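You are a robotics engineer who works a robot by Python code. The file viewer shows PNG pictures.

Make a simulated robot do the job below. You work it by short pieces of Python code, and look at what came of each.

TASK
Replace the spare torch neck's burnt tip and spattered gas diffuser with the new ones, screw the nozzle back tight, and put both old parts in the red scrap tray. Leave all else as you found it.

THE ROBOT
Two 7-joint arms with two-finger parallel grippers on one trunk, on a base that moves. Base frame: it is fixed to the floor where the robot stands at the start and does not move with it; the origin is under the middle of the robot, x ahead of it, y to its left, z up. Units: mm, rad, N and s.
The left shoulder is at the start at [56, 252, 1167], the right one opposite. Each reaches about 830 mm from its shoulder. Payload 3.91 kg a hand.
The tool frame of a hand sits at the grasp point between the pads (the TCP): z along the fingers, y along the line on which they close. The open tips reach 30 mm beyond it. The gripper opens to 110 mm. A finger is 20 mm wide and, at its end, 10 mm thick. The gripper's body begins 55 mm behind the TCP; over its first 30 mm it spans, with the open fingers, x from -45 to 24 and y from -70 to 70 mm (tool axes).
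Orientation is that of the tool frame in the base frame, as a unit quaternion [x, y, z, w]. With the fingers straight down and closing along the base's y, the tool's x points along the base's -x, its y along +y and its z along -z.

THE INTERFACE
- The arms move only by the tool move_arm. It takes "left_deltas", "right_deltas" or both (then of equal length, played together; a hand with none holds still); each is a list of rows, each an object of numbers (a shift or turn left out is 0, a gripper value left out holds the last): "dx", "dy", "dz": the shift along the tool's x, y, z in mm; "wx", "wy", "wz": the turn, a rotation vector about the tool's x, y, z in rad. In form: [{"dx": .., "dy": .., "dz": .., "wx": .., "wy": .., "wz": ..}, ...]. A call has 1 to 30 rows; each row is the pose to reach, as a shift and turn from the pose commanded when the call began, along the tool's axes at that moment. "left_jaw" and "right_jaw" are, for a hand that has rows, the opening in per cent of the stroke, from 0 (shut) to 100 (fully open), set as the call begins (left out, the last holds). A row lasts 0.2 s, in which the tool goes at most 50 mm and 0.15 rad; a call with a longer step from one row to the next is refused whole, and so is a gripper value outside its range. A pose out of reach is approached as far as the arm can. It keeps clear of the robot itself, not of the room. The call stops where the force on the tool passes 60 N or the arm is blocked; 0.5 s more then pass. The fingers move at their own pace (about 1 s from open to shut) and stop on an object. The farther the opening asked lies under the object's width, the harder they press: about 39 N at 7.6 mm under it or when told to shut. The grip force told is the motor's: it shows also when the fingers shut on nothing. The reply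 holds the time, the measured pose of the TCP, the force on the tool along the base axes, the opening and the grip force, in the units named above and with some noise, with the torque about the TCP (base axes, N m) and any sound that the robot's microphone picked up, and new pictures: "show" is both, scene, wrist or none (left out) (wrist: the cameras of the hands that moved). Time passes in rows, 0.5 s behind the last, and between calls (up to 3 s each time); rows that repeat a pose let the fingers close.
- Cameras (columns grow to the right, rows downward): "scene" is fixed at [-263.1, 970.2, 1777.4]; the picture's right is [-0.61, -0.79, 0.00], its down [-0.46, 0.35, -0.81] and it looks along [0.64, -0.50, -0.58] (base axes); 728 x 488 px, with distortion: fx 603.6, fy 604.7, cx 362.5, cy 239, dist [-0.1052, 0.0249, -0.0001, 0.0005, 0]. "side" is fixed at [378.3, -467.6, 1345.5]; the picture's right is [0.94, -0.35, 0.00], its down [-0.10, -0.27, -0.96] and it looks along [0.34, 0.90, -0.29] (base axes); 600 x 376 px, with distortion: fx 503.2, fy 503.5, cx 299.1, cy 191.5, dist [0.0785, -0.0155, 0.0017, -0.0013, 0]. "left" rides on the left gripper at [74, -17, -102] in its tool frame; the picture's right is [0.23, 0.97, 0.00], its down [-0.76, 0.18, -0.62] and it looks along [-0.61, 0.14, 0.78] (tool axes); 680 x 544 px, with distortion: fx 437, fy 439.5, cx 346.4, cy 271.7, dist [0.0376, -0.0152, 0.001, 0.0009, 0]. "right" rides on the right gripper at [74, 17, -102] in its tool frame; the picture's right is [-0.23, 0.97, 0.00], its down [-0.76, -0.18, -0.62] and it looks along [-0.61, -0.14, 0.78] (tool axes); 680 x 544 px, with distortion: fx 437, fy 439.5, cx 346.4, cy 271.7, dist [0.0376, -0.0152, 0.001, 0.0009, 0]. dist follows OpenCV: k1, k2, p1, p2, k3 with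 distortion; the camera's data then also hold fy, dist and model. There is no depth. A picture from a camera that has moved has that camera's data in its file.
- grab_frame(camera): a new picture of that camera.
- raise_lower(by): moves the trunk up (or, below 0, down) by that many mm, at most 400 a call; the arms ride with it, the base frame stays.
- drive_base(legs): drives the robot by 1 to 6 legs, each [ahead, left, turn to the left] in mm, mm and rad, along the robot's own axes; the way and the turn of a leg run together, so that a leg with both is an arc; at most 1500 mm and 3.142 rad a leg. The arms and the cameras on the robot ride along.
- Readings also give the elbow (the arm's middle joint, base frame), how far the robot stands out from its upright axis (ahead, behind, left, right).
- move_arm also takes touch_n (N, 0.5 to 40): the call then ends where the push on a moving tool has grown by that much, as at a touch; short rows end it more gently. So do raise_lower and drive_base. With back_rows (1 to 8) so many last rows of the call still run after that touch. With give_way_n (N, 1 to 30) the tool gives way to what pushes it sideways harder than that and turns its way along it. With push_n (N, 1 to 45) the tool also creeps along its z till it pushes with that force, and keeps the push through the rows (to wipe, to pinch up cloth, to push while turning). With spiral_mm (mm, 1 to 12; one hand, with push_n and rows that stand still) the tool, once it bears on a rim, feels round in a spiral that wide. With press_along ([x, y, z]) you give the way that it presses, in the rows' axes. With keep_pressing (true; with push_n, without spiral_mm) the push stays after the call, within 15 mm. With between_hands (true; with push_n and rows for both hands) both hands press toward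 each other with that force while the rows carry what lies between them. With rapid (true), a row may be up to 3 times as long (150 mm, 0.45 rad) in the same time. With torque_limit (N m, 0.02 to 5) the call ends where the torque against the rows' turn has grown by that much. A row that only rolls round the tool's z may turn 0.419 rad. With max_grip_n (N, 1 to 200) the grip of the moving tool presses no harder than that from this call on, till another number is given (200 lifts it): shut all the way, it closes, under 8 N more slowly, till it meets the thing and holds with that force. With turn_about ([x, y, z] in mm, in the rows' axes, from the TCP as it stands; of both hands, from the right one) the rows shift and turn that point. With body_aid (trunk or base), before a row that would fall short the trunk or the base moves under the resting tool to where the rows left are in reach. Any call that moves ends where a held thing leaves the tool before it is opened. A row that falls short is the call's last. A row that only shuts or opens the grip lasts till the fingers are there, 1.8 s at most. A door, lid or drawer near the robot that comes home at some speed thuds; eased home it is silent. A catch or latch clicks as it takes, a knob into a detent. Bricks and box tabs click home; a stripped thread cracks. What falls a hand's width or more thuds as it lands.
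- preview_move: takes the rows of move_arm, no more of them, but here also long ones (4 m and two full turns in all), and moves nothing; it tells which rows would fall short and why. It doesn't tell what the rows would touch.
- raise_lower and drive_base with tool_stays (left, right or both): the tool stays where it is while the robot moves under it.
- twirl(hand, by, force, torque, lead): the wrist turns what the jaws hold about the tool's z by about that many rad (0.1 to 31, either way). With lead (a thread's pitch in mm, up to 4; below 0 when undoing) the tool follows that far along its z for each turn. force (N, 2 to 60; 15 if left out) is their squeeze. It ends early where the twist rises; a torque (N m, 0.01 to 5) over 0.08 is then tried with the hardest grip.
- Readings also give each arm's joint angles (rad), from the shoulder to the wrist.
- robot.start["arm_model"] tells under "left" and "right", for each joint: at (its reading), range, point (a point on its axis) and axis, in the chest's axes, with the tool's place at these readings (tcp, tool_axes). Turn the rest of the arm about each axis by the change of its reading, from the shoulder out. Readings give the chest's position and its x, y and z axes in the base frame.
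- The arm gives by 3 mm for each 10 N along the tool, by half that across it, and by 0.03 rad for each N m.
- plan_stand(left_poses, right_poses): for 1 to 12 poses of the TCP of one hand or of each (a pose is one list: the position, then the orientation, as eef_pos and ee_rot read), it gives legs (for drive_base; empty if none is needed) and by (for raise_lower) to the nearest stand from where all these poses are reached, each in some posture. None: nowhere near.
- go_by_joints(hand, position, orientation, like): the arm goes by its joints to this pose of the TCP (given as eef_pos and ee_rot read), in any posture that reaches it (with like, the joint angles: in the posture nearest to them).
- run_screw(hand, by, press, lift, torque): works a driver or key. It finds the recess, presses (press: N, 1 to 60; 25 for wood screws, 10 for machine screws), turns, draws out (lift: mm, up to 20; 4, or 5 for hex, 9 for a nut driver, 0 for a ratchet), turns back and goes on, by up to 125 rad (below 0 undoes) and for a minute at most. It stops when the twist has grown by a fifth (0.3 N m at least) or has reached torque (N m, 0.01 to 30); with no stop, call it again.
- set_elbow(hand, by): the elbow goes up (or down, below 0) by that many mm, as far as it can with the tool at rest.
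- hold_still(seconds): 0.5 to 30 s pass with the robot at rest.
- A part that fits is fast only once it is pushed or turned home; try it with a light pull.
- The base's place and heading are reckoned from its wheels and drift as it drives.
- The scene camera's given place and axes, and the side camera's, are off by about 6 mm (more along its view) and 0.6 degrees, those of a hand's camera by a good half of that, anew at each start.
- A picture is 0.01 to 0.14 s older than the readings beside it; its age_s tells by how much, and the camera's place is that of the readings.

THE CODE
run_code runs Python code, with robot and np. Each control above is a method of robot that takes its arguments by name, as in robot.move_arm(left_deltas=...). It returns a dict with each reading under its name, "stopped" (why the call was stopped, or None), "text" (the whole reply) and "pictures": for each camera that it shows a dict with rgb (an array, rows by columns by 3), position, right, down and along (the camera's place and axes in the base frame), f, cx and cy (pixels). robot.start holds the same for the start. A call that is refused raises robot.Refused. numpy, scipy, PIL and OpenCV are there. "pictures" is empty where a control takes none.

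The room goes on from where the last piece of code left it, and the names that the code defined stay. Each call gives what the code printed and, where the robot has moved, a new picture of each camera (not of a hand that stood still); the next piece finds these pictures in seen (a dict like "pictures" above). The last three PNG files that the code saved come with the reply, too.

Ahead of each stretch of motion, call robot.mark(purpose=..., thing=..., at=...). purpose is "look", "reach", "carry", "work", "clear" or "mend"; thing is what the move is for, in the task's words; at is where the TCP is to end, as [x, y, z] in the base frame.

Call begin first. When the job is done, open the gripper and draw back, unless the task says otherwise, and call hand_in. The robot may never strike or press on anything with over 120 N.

Request:
begin()

```text
The code runs in /workdir/runs/start0.
clock: 0.0
left_eef_pos: [275.5, 384.0, 1215.7]
left_ee_rot: [0.001, 1.0, 0.0, 0.0]
left_contact_force: [-0.7, -0.1, 1.0]
left_torque: [0.0, 0.0, 0.01]
left_gripper_width: 109.8
left_finger_force: 0.0
left_joint angles: [0.78, 2.021, 0.248, 2.176, 2.299, -1.796, 0.665]
left_elbow: [27.3, 551.5, 1315.5]
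right_eef_pos: [299.2, 7.1, 1111.7]
right_ee_rot: [0.0, 1.0, 0.0, 0.001]
right_contact_force: [0.6, 0.5, 0.6]
right_torque: [-0.01, 0.01, 0.01]
right_gripper_width: 110.0
right_finger_force: 0.1
right_joint angles: [2.155, 0.173, -1.272, 2.063, 1.878, -1.773, 1.948]
right_elbow: [381.9, -282.9, 1231.6]
trunk travel left (down, up): [-428.0, 87.0]
robot x, y, heading: [4.1, -0.5, 0.001]
stands out: [453.0, 280.0, 629.0, 352.0]
chest position: [36.9, -0.8, 1174.9]
chest axes: [[0.9154, 0.0, -0.4026], [0.0, 1.0, 0.0], [0.4026, 0.0, 0.9154]]
at 0 s; pictures: scene, right, left, side
```

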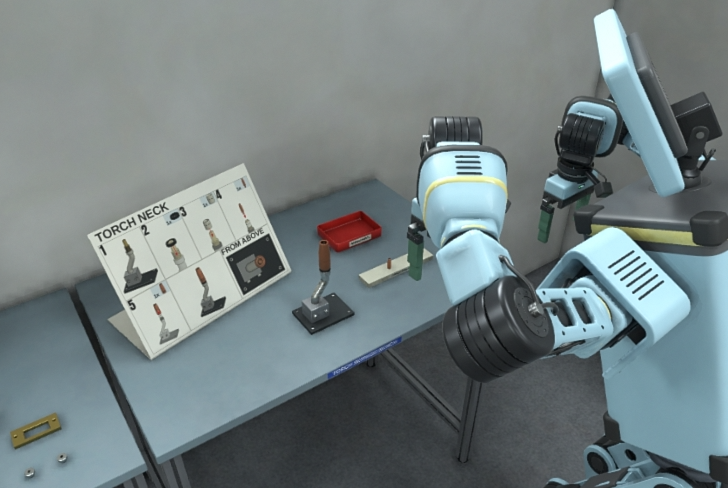

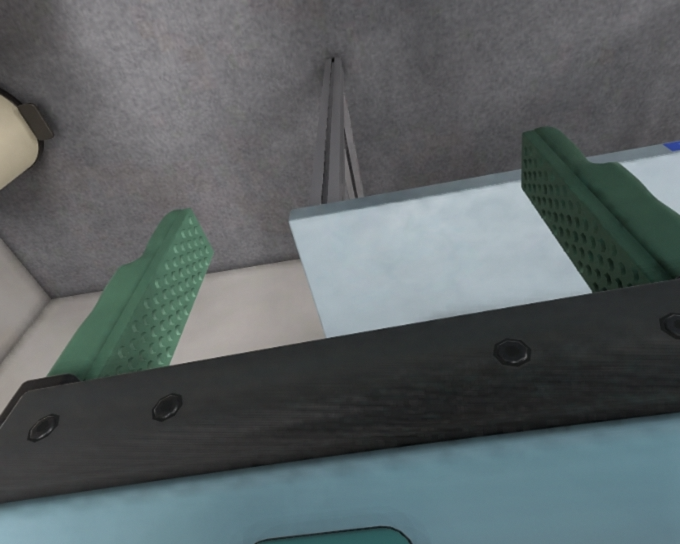

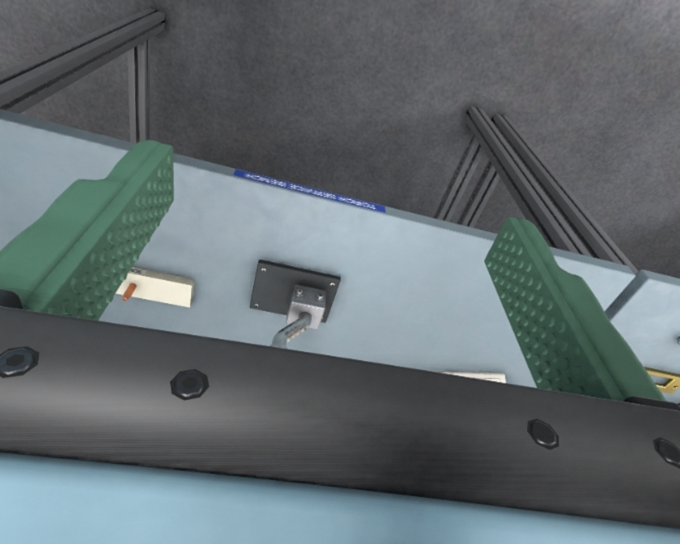

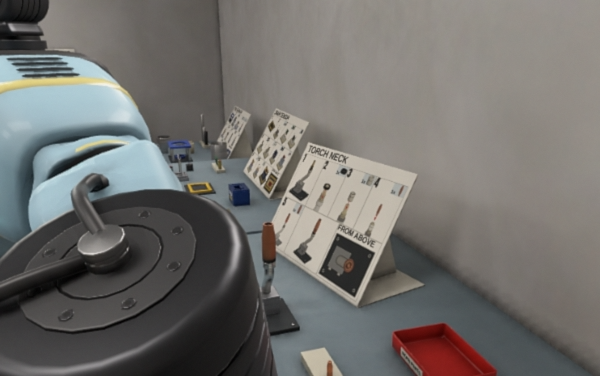

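```python
import numpy as np, cv2, os
from PIL import Image
print(os.getcwd(), os.listdir('.'))
S=robot.start
print(S.keys())
for k,p in S['pictures'].items():
    print(k,{a:(b if a!='rgb' else b.shape) for a,b in p.items()})
print(S['arm_model'])
def crop(p,box,s,name):
    im=Image.fromarray(p['rgb'] if isinstance(p,dict) else p).crop(box)
    im=im.resize((int(im.width*s),int(im.height*s)),Image.LANCZOS); im.save(name)
crop(S['pictures']['scene'],(80,150,300,370),5,'a.png')
crop(S['pictures']['scene'],(270,190,450,350),6,'b.png')
crop(S['pictures']['side'],(240,130,520,376),4,'c.png')
```

```text
/workdir/runs/start0 ['now.json', '.link', '.new', '.mark', '.shown', 'printed.txt', 'pics']
dict_keys(['stopped', 'text', 'clock', 'left_eef_pos', 'left_ee_rot', 'left_contact_force', 'left_torque', 'left_gripper_width', 'left_finger_force', 'left_joint angles', 'left_elbow', 'right_eef_pos', 'right_ee_rot', 'right_contact_force', 'right_torque', 'right_gripper_width', 'right_finger_force', 'right_joint angles', 'right_elbow', 'trunk travel left (down, up)', 'robot x, y, heading', 'stands out', 'chest position', 'chest axes', 'pictures', 'arm_model'])
scene {'position': array([-263.1,  970.2, 1777.4]), 'right': array([-0.6105, -0.792 ,  0.    ]), 'down': array([-0.4597,  0.3544, -0.8143]), 'along': array([ 0.6449, -0.4971, -0.5804]), 'f': 603.6, 'cx': 362.5, 'cy': 239.0, 'fy': 604.7, 'dist': array([-1.052e-01,  2.490e-02, -1.000e-04,  5.000e-04,  0.000e+00]), 'model': 'radial', 'age_s': 0.075, 'rgb': (488, 728, 3)}
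right {'position': array([ 225.9,   25.8, 1214.8]), 'right': array([0.2278, 0.9737, 0.0015]), 'down': array([ 0.7596, -0.1787,  0.6253]), 'along': array([ 0.6091, -0.1413, -0.7804]), 'f': 437.0, 'cx': 346.4, 'cy': 271.7, 'fy': 439.5, 'dist': array([ 0.0376, -0.0152,  0.001 ,  0.0009,  0.    ]), 'model': 'radial', 'age_s': 0.041, 'rgb': (544, 680, 3)}
left {'position': array([ 200.4,  367.1, 1318. ]), 'right': array([-2.273e-01,  9.738e-01, -6.000e-04]), 'down': array([0.7615, 0.1781, 0.6233]), 'along': array([ 0.6071,  0.1413, -0.782 ]), 'f': 437.0, 'cx': 346.4, 'cy': 271.7, 'fy': 439.5, 'dist': array([ 0.0376, -0.0152,  0.001 ,  0.0009,  0.    ]), 'model': 'radial', 'age_s': 0.021, 'rgb': (544, 680, 3)}
side {'position': array([ 378.3, -467.6, 1345.5]), 'right': array([ 0.9357, -0.3527,  0.    ]), 'down': array([-0.1027, -0.2724, -0.9567]), 'along': array([ 0.3374,  0.8952, -0.2911]), 'f': 503.2, 'cx': 299.1, 'cy': 191.5, 'fy': 503.5, 'dist': array([ 0.0785, -0.0155,  0.0017, -0.0013,  0.    ]), 'model': 'radial', 'age_s': 0.081, 'rgb': (376, 600, 3)}
{'left': {'at': [0.77999, 2.02039, 0.24836, 2.1773, 2.29912, -1.79594, 0.6648], 'range': [[-1.15192, 2.96706], [-0.40143, 2.56563], [-2.56563, 2.56563], [0.03491, 2.51327], [-2.86234, 2.86234], [-2.00713, 2.00713], [-3.00197, 3.00197]], 'point': [[20.0, 182.0, 0.0], [20.0, 252.0, 0.0], [-10.5, 341.9, 30.8], [-65.7, 548.5, 128.0], [-3.9, 509.8, 200.4], [124.0, 384.2, 307.7], [146.2, 384.2, 257.3]], 'axis': [[0.0, -1.0, 0.0], [0.7109, 0.0, 0.7033], [0.3057, -0.9006, -0.309], [0.7887, 0.4213, -0.4477], [-0.6125, 0.6011, -0.5133], [-0.5644, -0.7872, -0.2484], [-0.4027, 0.0, 0.9153]], 'slides': [False, False, False, False, False, False, False], 'tcp': [200.5, 384.2, 133.8], 'tool_axes': [[-0.9153, -0.0002, -0.4027], [-0.0002, 1.0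, -0.0001], [0.4027, 0.0, -0.9153]]}, 'right': {'at': [2.15618, 0.17331, -1.27182, 2.06368, 1.87763, -1.77256, 1.94744], 'range': [[-1.15192, 2.96706], [-0.40143, 2.56563], [-2.56563, 2.56563], [0.03491, 2.51327], [-2.86234, 2.86234], [-2.00713, 2.00713], [-3.00197, 3.00197]], 'point': [[20.0, -182.0, 0.0], [20.0, -252.0, 0.0], [102.0, -269.2, 54.3], [292.5, -281.1, 191.2], [273.4, -182.8, 214.2], [187.6, 7.5, 222.4], [209.9, 7.6, 172.1]], 'axis': [[0.0, -1.0, 0.0], [0.5525, 0.0, -0.8335], [0.821, -0.1724, 0.5443], [-0.5704, -0.2901, 0.7685], [-0.4108, 0.9109, 0.039], [0.8504, 0.3674, 0.3767], [0.4045, 0.0015, -0.9145]], 'slides': [False, False, False, False, False, False, False], 'tcp': [264.5, 7.8, 48.6], 'tool_axes': [[-0.9145, 0.0005, -0.4045], [-0.0001, 1.0, 0.0015], [0.4045, 0.0015, -0.9145]]}}
at 0 s; pictures: a.png, b.png, c.png
```

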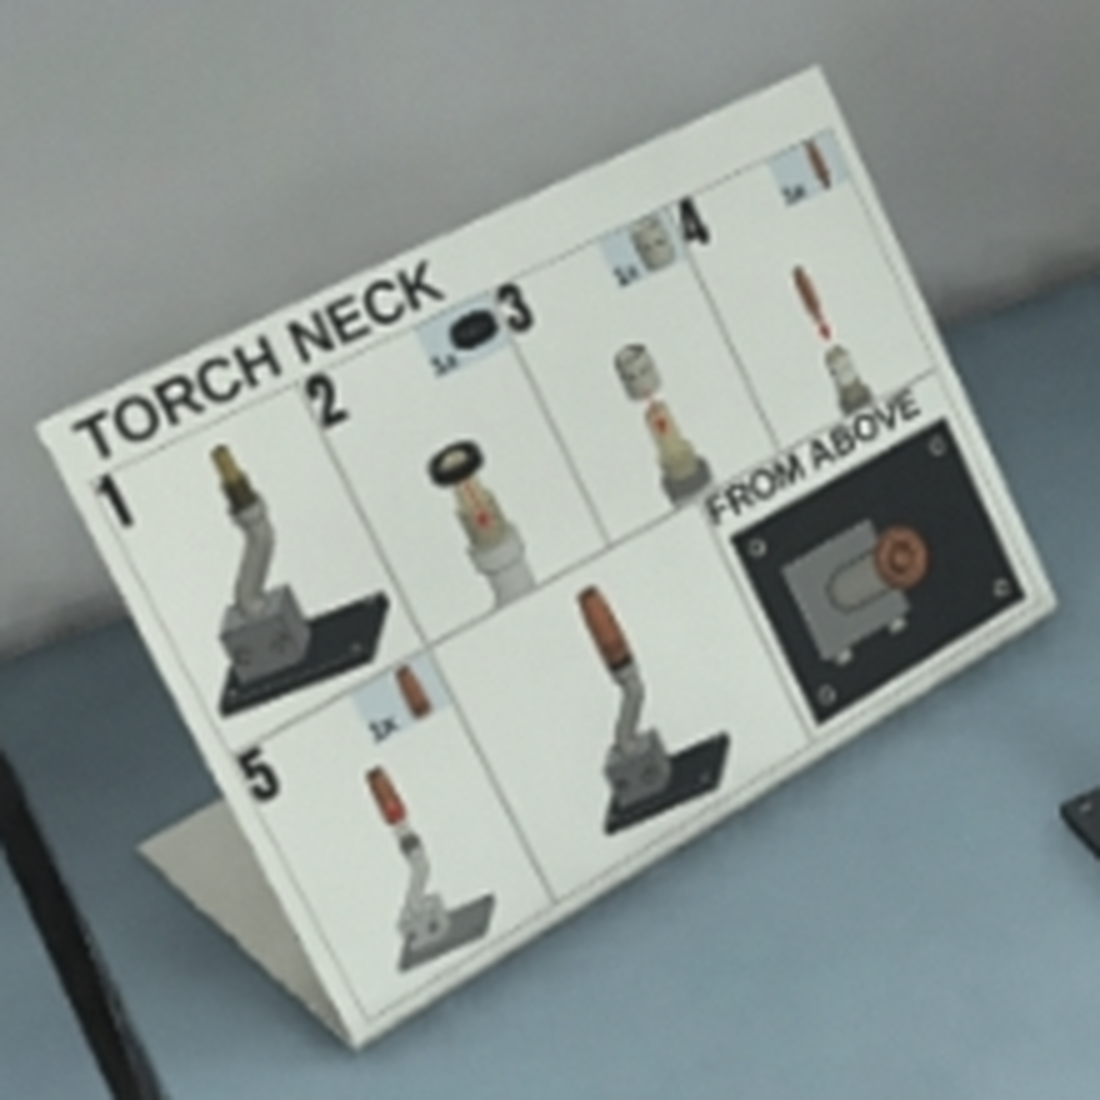

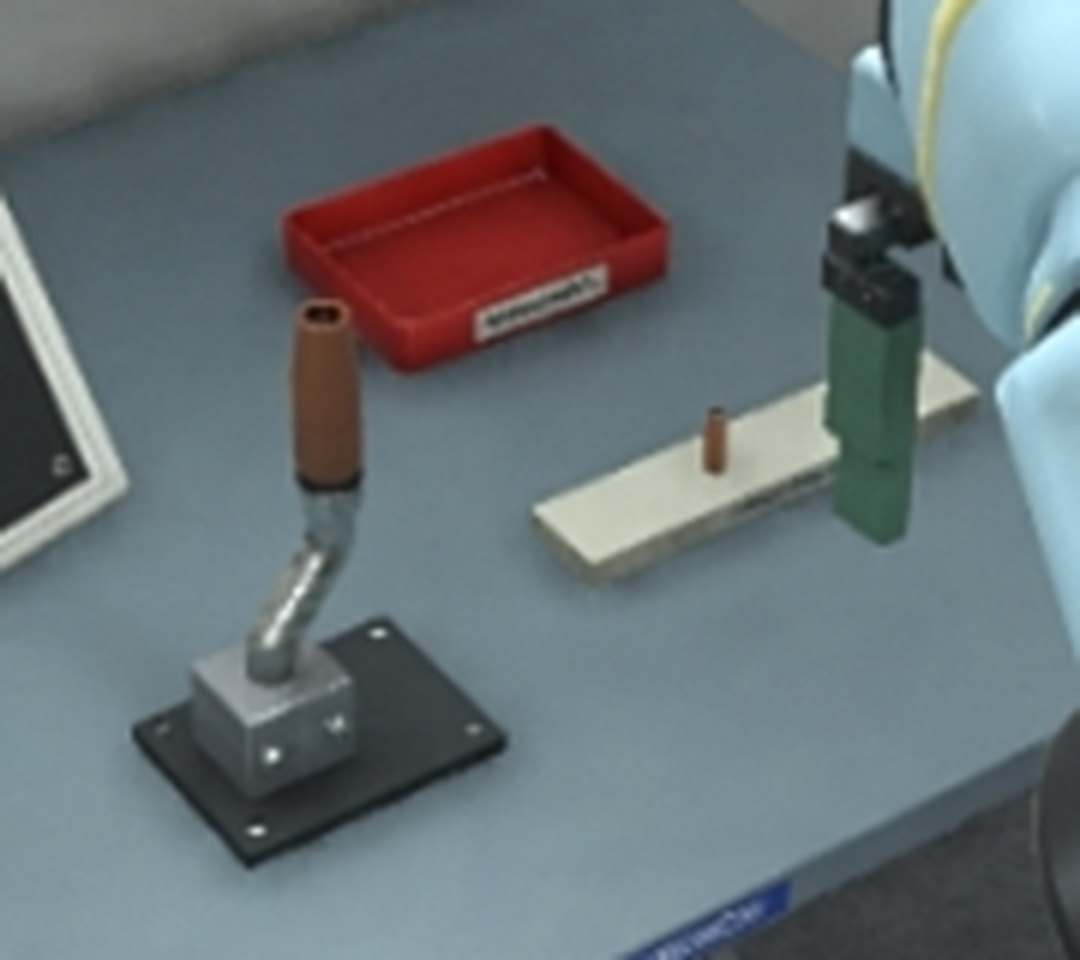

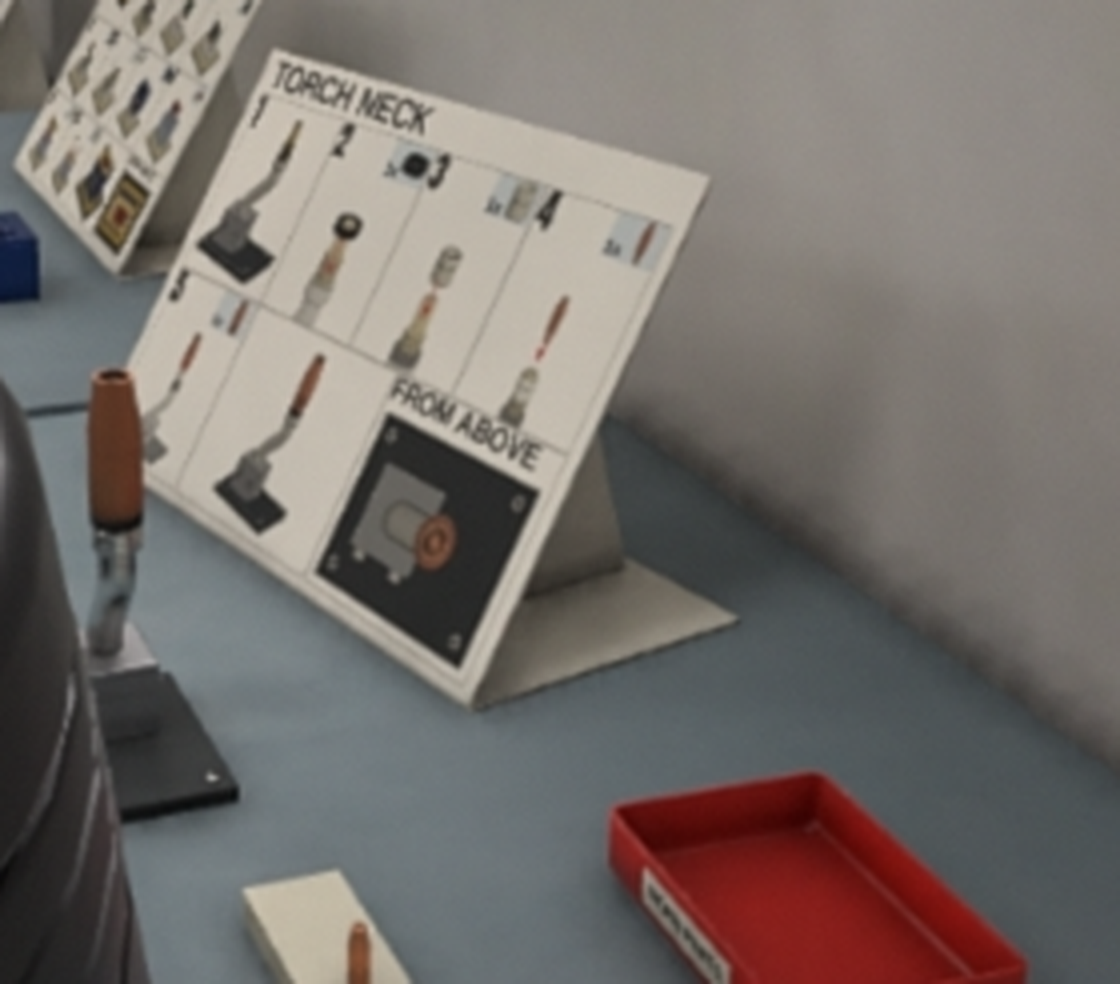

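```python
from scipy.spatial.transform import Rotation as Rot
def avg(cam,n=8):
    ps=[]
    for i in range(n):
        r=robot.grab_frame(camera=cam)
        p=r['pictures'][cam] if 'pictures' in r else r
        ps.append(p)
    q=dict(ps[-1]); q['rgb']=np.clip(np.mean([p['rgb'].astype(float) for p in ps],0),0,255).astype(np.uint8)
    q['position']=np.mean([p['position'] for p in ps],0)
    for k in ('right','down','along'):
        v=np.mean([p[k] for p in ps],0); q[k]=v/np.linalg.norm(v)
    return q
def Kof(p): return np.array([[p['f'],0,p['cx']],[0,p.get('fy',p['f']),p['cy']],[0,0,1]])
def Rof(p): return np.array([p['right'],p['down'],p['along']])
def ray(p,uv):
    x=cv2.undistortPoints(np.array([[uv]],float),Kof(p),np.array(p['dist']))[0,0]
    d=Rof(p).T@np.array([x[0],x[1],1]); return np.array(p['position'],float),d/np.linalg.norm(d)
def proj(p,X):
    X=np.atleast_2d(np.array(X,float)); Xc=(X-p['position'])@Rof(p).T
    uv,_=cv2.projectPoints(Xc,np.zeros(3),np.zeros(3),Kof(p),np.array(p['dist'])); return uv[:,0].squeeze()
def onz(p,uv,z):
    o,d=ray(p,uv); return o+d*(z-o[2])/d[2]
def tri(*obs):
    A=np.zeros((3,3));b=np.zeros(3);rs=[]
    for p,uv in obs:
        o,d=ray(p,uv);M=np.eye(3)-np.outer(d,d);A+=M;b+=M@o;rs.append((o,M))
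    X=np.linalg.solve(A,b); return X.round(1),[round(float(np.linalg.norm(M@(X-o))),1) for o,M in rs]
from PIL import ImageDraw
def gcrop(p,box,s,name,step=10,marks=None,gain=1.0):
    a=p['rgb'] if isinstance(p,dict) else p
    a=np.clip(a.astype(float)*gain,0,255).astype(np.uint8)
    im=Image.fromarray(a).crop(box); im=im.resize((int(im.width*s),int(im.height*s)),Image.BICUBIC)
    d=ImageDraw.Draw(im)
    for u in range((box[0]//step+1)*step,box[2],step):
        x=(u+.5-box[0])*s; d.line([(x,0),(x,8)],fill=(255,255,0)); d.text((x-8,10),str(u),fill=(255,255,0))
    for v in range((box[1]//step+1)*step,box[3],step):
        y=(v+.5-box[1])*s; d.line([(0,y),(8,y)],fill=(255,255,0)); d.text((10,y-5),str(v),fill=(255,255,0))
    if marks is not None:
        for u,v in np.atleast_2d(marks):
            x=(u+.5-box[0])*s;y=(v+.5-box[1])*s; d.ellipse([x-1.5,y-1.5,x+1.5,y+1.5],fill=(0,255,0))
    im.save(name)
r=robot.grab_frame(camera='scene'); print(r.keys())
sc0=avg('scene');sd0=avg('side');L0=avg('left');R0=avg('right')
gcrop(sc0,(280,195,440,345),7,'a.png')
gcrop(sd0,(240,205,400,376),6,'b.png')
gcrop(L0,(100,240,360,360),5,'c.png')
```

```text
dict_keys(['stopped', 'text', 'taken', 'pictures'])
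at 0 s; pictures: a.png, b.png, c.png
```

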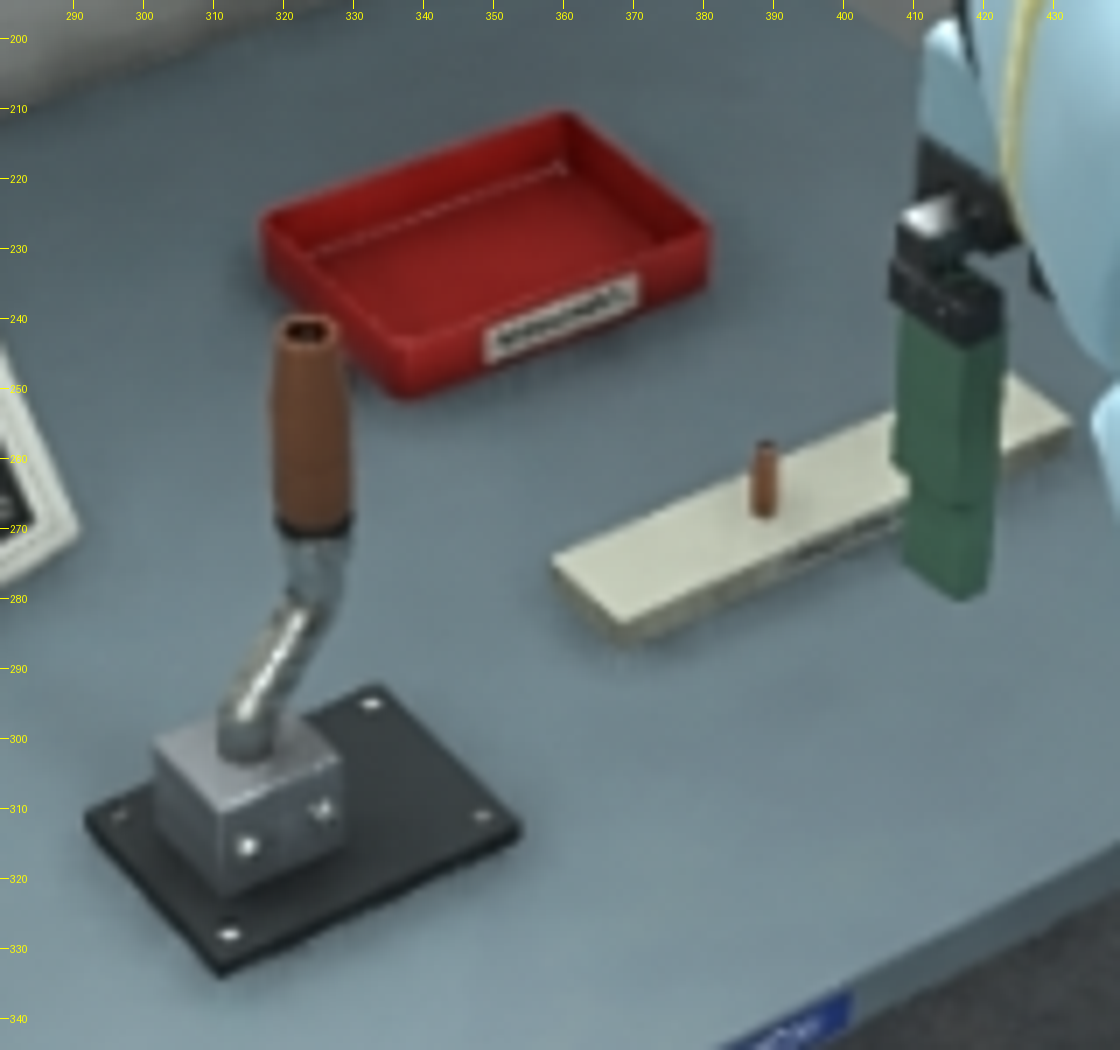

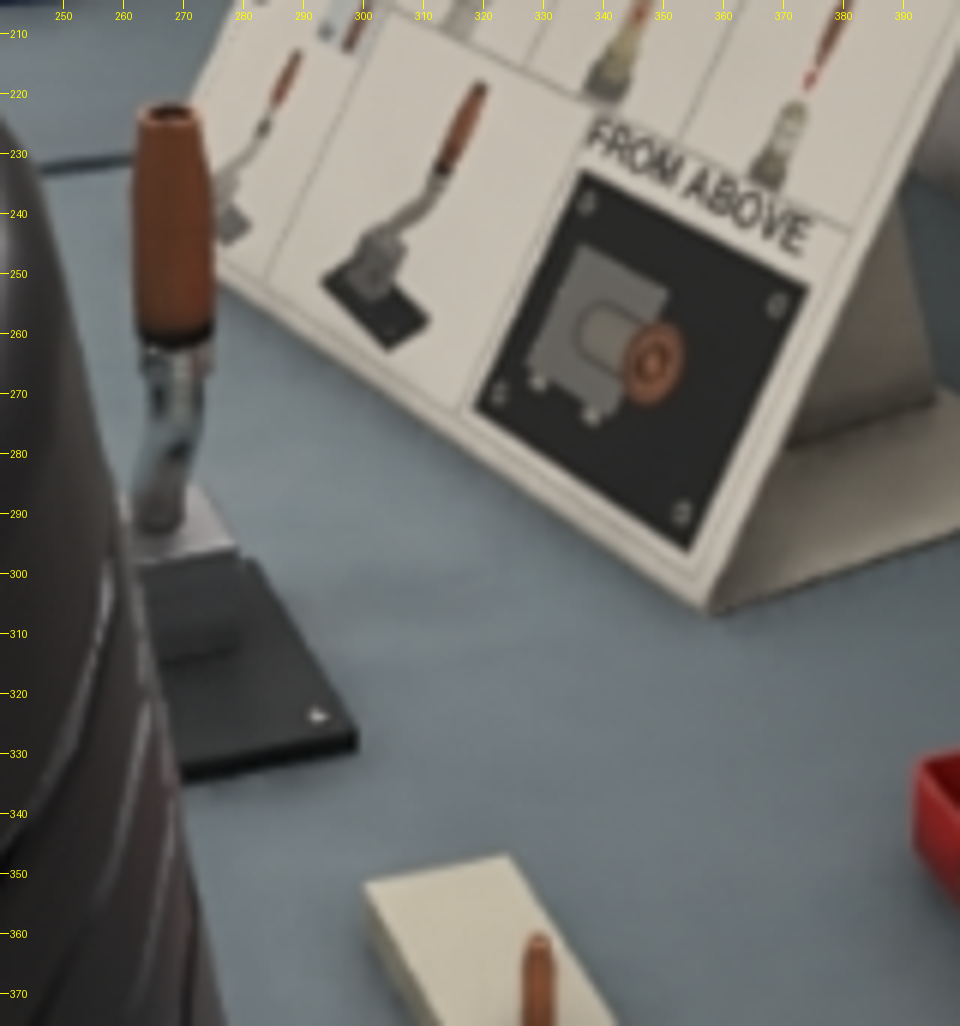

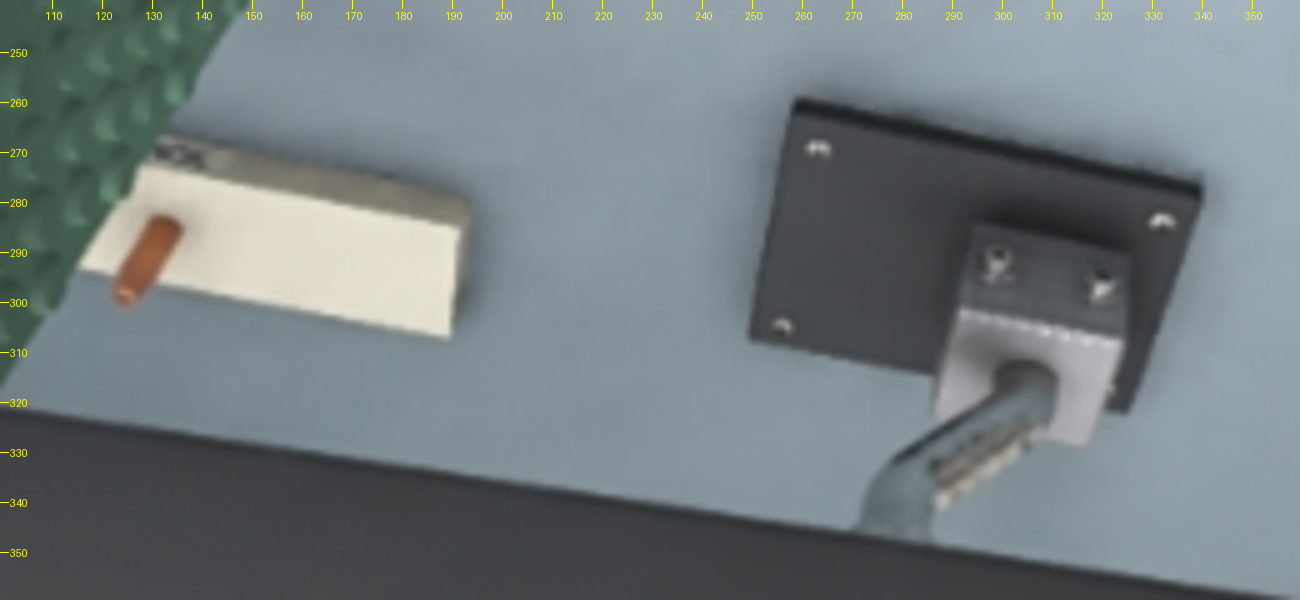

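```python
print('nozzle top',tri((sc0,(323.2,241.7)),(sd0,(267.6,223.2))))
print('nozzle bottom',tri((sc0,(324.3,267)),(sd0,(268.6,258))))
print('tip top',tri((sc0,(388.9,258.2)),(sd0,(329.3,361)),(L0,(124.3,298.6))))
print('tip top',tri((sc0,(388.9,258.2)),(L0,(124.3,298.6))))
print('tip bot',tri((sc0,(388.6,267.3)),(L0,(132.5,285))))
print('screw far right',tri((sc0,(332.5,295)),(sd0,(292.4,323.7)),(L0,(256,304.8))))
print('screw near right',tri((sc0,(348.3,311)),(L0,(263,269.3))))
print('screw near left',tri((sc0,(312.2,328)),(L0,(331.8,283.6))))
print('strip far left',tri((sc0,(358.3,274.6)),(sd0,(324.2,347)),(L0,(189.5,307))))
print('strip near left',tri((sc0,(368.5,283.5)),(sd0,(300,351.8)),(L0,(191.3,285))))
print('tray near left top',tri((sc0,(337.5,243)),(sd0,(392.5,332))))
print('tray far left top',tri((sc0,(316.5,225.5)),(sd0,(444,323))))
gcrop(sd0,(380,305,510,376),7,'b.png')
gcrop(sc0,(85,155,295,365),5,'a.png',gain=1.1)
```

```text
nozzle top (array([ 635.7,  386.6, 1010.8]), [1.8, 1.8])
nozzle bottom (array([636.4, 386.3, 939.9]), [1.5, 1.5])
tip top (array([669.1, 164.2, 852.4]), [10.0, 1.4, 10.4])
tip top (array([699.6, 144.5, 822.5]), [8.5, 8.5])
tip bot (array([701.6, 143.3, 789.6]), [8.2, 8.2])
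screw far right (array([672.1, 340.7, 817.9]), [8.2, 2.7, 10.1])
screw near right (array([621. , 336.6, 796.5]), [6.7, 6.7])
screw near left (array([618.7, 442.3, 803.8]), [6.7, 6.7])
strip far left (array([695.5, 243.7, 821.4]), [10.0, 1.6, 10.7])
strip near left (array([650.8, 245.5, 821.4]), [9.3, 1.9, 10.2])
tray near left top (array([817.1, 224.3, 833.6]), [3.6, 3.6])
tray far left top (array([923.9, 220. , 831.6]), [4.1, 4.1])
at 0 s; pictures: b.png, a.png
```

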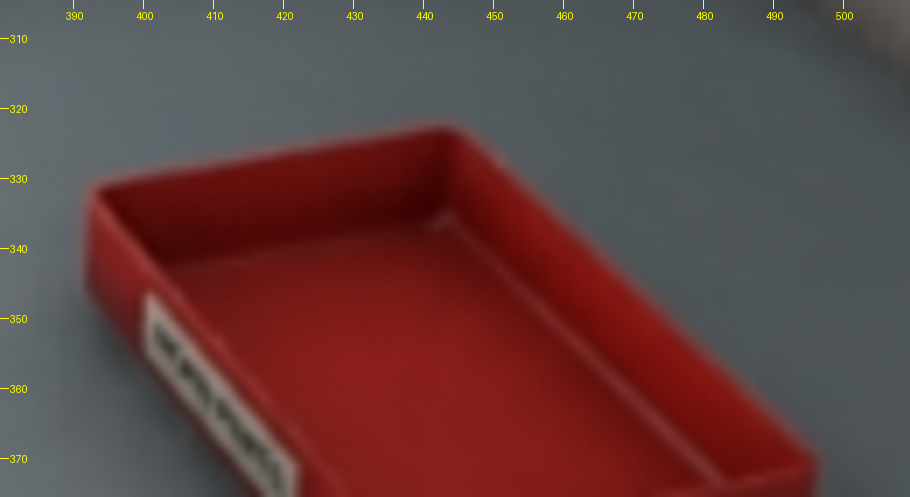

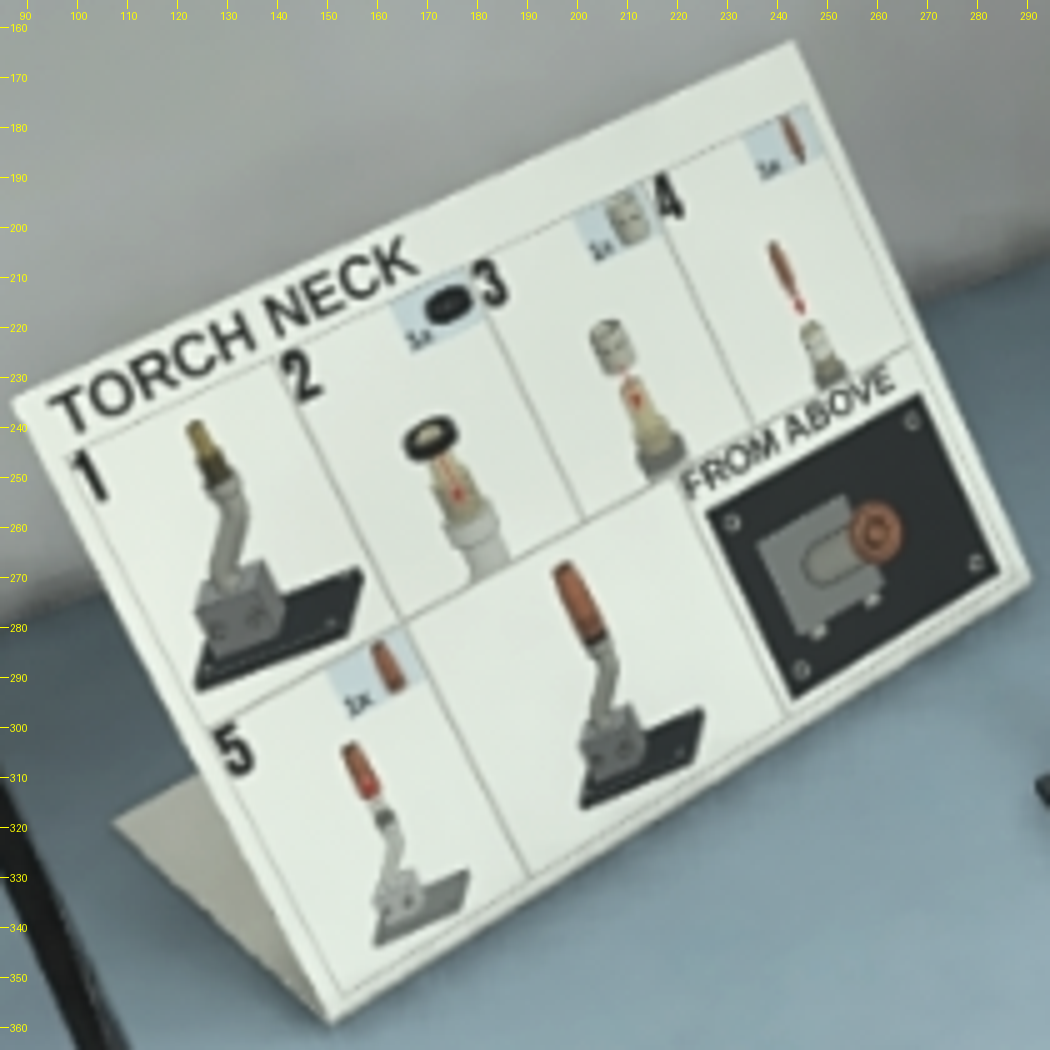

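```python
def down(yaw):  # fingers straight down, yaw about base z (0: closing along base y, camera toward robot)
    return (Rot.from_euler('z',yaw)*Rot.from_quat([0,1,0,0])).as_quat()
def P(p,yaw): return [float(x) for x in list(p)+list(down(yaw))]
print('edge',onz(sc0,(330,373),803),onz(sc0,(402,336),803),onz(L0,(236,175),803),onz(L0,(385,212),803),onz(R0,(290,220),803))
print('card br',tri((sc0,(290.7,270.3)),(sd0,(357.5,305.5))),'card tr',tri((sc0,(243.3,162.7)),(sd0,(417,174))))
print('tray',[onz(sc0,uv,832).round() for uv in [(337.5,243),(316.5,225.5),(360.5,210.5),(381,226.5)]])
print('strip',[onz(sc0,uv,816).round() for uv in [(358.3,274.6),(368.5,283.5),(432.5,254.5),(423.5,247.5)]])
r=robot.plan_stand(left_poses=[P((636,386,990),0),P((636,386,1100),0),P((670,165,845),0),P((675,90,845),0),P((860,160,860),0)]);print(r['text'])
r=robot.plan_stand(left_poses=[P((636,386,990),0),P((636,386,1100),0)],right_poses=[P((636,386,980),0.6),P((636,386,1060),0.6),P((670,165,845),0.3),P((675,90,845),0.3),P((860,160,860),0.3)]);print(r['text'])
```

```text
edge [473.00834081 490.28402809 803.        ] [464.00048285 296.26234953 803.        ] [479.17434707 286.85171041 803.        ] [487.81731493 487.75764052 803.        ] [462.33358212 -92.75524696 803.        ]
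card br (array([822.4, 370.5, 807.8]), [3.4, 3.4]) card tr (array([ 965.2,  397.7, 1071. ]), [3.7, 3.7])
tray [array([814., 225., 832.]), array([917., 223., 832.]), array([903.,  79., 832.]), array([803.,  83., 832.])]
strip [array([689., 250., 816.]), array([645., 251., 816.]), array([636.,  43., 816.]), array([674.,  41., 816.])]
legs: [[150.0, 0.0, 0.0], [0.0, 0.0, -0.524]]
by: -100.0
legs: [[300.0, 225.0, 0.0], [0.0, 0.0, 0.262]]
by: 0.0
at 0 s; pictures: scene, side
```

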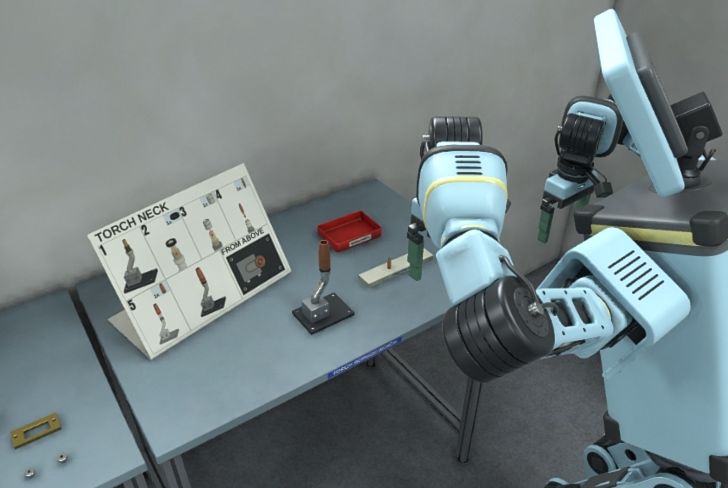

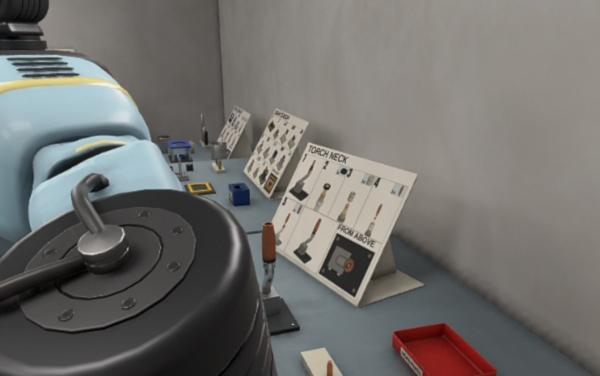

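```python
from scipy.optimize import least_squares
AM=S['arm_model']
def fk(hand,q,cp,cR):
    m=AM[hand];R=np.eye(3);t=np.zeros(3);pts=[]
    for i in range(7):
        a=np.array(m['axis'][i]);a/=np.linalg.norm(a);p=np.array(m['point'][i])
        pts.append(cp+cR@(R@p+t))
        Ri=Rot.from_rotvec(a*(q[i]-m['at'][i])).as_matrix();ti=p-Ri@p
        t=R@ti+t;R=R@Ri
    return cp+cR@(R@np.array(m['tcp'])+t),cR@R@np.array(m['tool_axes']).T,pts
cp0=np.array(S['chest position']);cR0=np.array(S['chest axes']).T
print(fk('left',S['left_joint angles'],cp0,cR0)[:2])
def ik(hand,pos,quat,q0,cp,cR):
    Rt=Rot.from_quat(quat).as_matrix();rg=np.array(AM[hand]['range'])
    def f(q):
        p,R,_=fk(hand,q,cp,cR);return np.r_[(p-pos),200*Rot.from_matrix(R@Rt.T).as_rotvec(),1.0*(q-q0)]
    s=least_squares(f,np.clip(q0,rg[:,0]+.06,rg[:,1]-.06),bounds=(rg[:,0]+.05,rg[:,1]-.05));return s.x,np.linalg.norm(s.fun[:6])
for b in [(200,230)]:
    cp=cp0+[b[0]-4,b[1],0]
    q=np.array(S['left_joint angles'])
    for p,y in [((636,386,1080),0),((636,386,985),0),((600,600,1080),0)]:
        q,e=ik('left',np.array(p),down(y),q,cp,cR0);print('L',p,q.round(2),round(e,1),fk('left',q,cp,cR0)[2][3].round())
    q=np.array(S['right_joint angles'])
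    for p,y in [((636,386,1060),0.6),((636,386,990),0.6),((840,130,860),0.3),((670,165,845),0.3),((660,90,845),0.3)]:
        q,e=ik('right',np.array(p),down(y),q,cp,cR0);print('R',p,q.round(2),round(e,1),fk('right',q,cp,cR0)[2][3].round())
print('legs',onz(R0,(333,60),0),onz(sc0,(462,460),0),onz(L0,(473,108),0),onz(L0,(162,18),0))
```

```text
(array([ 274.48878152,  383.6397688 , 1216.9087773 ]), array([[-9.99991084e-01, -1.76006057e-03,  3.90552845e-04],
       [-1.73666856e-03,  9.99998474e-01, -6.08765092e-05],
       [-3.90446537e-04, -7.25575083e-05, -9.99992571e-01]]))
L (636, 386, 1080) [-0.54  2.52  1.14  1.95  2.01 -1.36  1.17] 0.0 [ 492.  654. 1321.]
L (636, 386, 985) [-0.74  2.52  1.09  2.    1.8  -1.23  1.25] 0.0 [ 517.  655. 1270.]
L (600, 600, 1080) [-0.5   1.88  1.14  2.06  1.83 -1.66  0.76] 0.0 [ 359.  790. 1235.]
R (636, 386, 1060) [ 2.11 -0.25 -1.46  1.17  1.65 -1.69  0.83] 0.0 [ 563.   89. 1210.]
R (636, 386, 990) [ 2.   -0.24 -1.55  1.2   1.58 -1.59  0.84] 0.0 [ 567.   85. 1173.]
R (840, 130, 860) [ 1.81  0.1  -1.63  0.73  1.51 -1.39  0.34] 0.0 [ 580.  -26. 1107.]
R (670, 165, 845) [ 1.76  0.38 -1.68  1.66  1.35 -1.4   1.01] 0.0 [ 563. -119. 1093.]
R (660, 90, 845) [ 1.77  0.6  -1.69  1.81  1.33 -1.38  0.94] 0.0 [ 536. -185. 1100.]
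legs [494.25898788 -70.52702757   0.        ] [ 4.85160806e+02 -3.23332226e+01  2.27373675e-13] [538.79348828 829.47468447   0.        ] [510.56855162 -57.46340761   0.        ]
at 0 s; pictures: none, as the robot has not moved
```

```python
robot.mark(purpose='reach',thing='torch neck',at=[460,664,1216])
r=robot.drive_base(legs=[[185,280,0]]);print(r['text'])
last=r
sc1=avg('scene');sd1=avg('side');L1=avg('left');R1=avg('right')
Image.fromarray(L1['rgb']).resize((1360,1088),Image.BICUBIC).save('a.png')
Image.fromarray(R1['rgb']).resize((1360,1088),Image.BICUBIC).save('b.png')
```

```text
clock: 3.2
left_eef_pos: [459.3, 667.0, 1216.9]
left_ee_rot: [0.0, 1.0, 0.0, 0.0]
left_contact_force: [0.3, 0.5, -0.4]
left_torque: [0.02, -0.05, -0.01]
left_gripper_width: 109.8
left_finger_force: 0.1
left_joint angles: [0.78, 2.021, 0.248, 2.176, 2.299, -1.796, 0.665]
left_elbow: [217.3, 833.9, 1318.9]
right_eef_pos: [483.9, 292.8, 1113.1]
right_ee_rot: [-0.001, 1.0, 0.0, 0.001]
right_contact_force: [0.2, 0.3, -0.4]
right_torque: [0.05, 0.02, 0.02]
right_gripper_width: 110.0
right_finger_force: 0.0
right_joint angles: [2.155, 0.173, -1.272, 2.063, 1.878, -1.773, 1.948]
right_elbow: [569.7, 5.7, 1232.6]
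trunk travel left (down, up): [-428.0, 87.0]
robot x, y, heading: [186.7, 285.4, 0.001]
stands out: [452.0, 280.0, 628.0, 353.0]
chest position: [223.8, 284.1, 1175.7]
chest axes: [[0.9155, 0.0017, -0.4022], [-0.0015, 1.0, 0.0007], [0.4022, 0.0, 0.9155]]
at 3 s; pictures: scene, right, left, side, a.png, b.png
```

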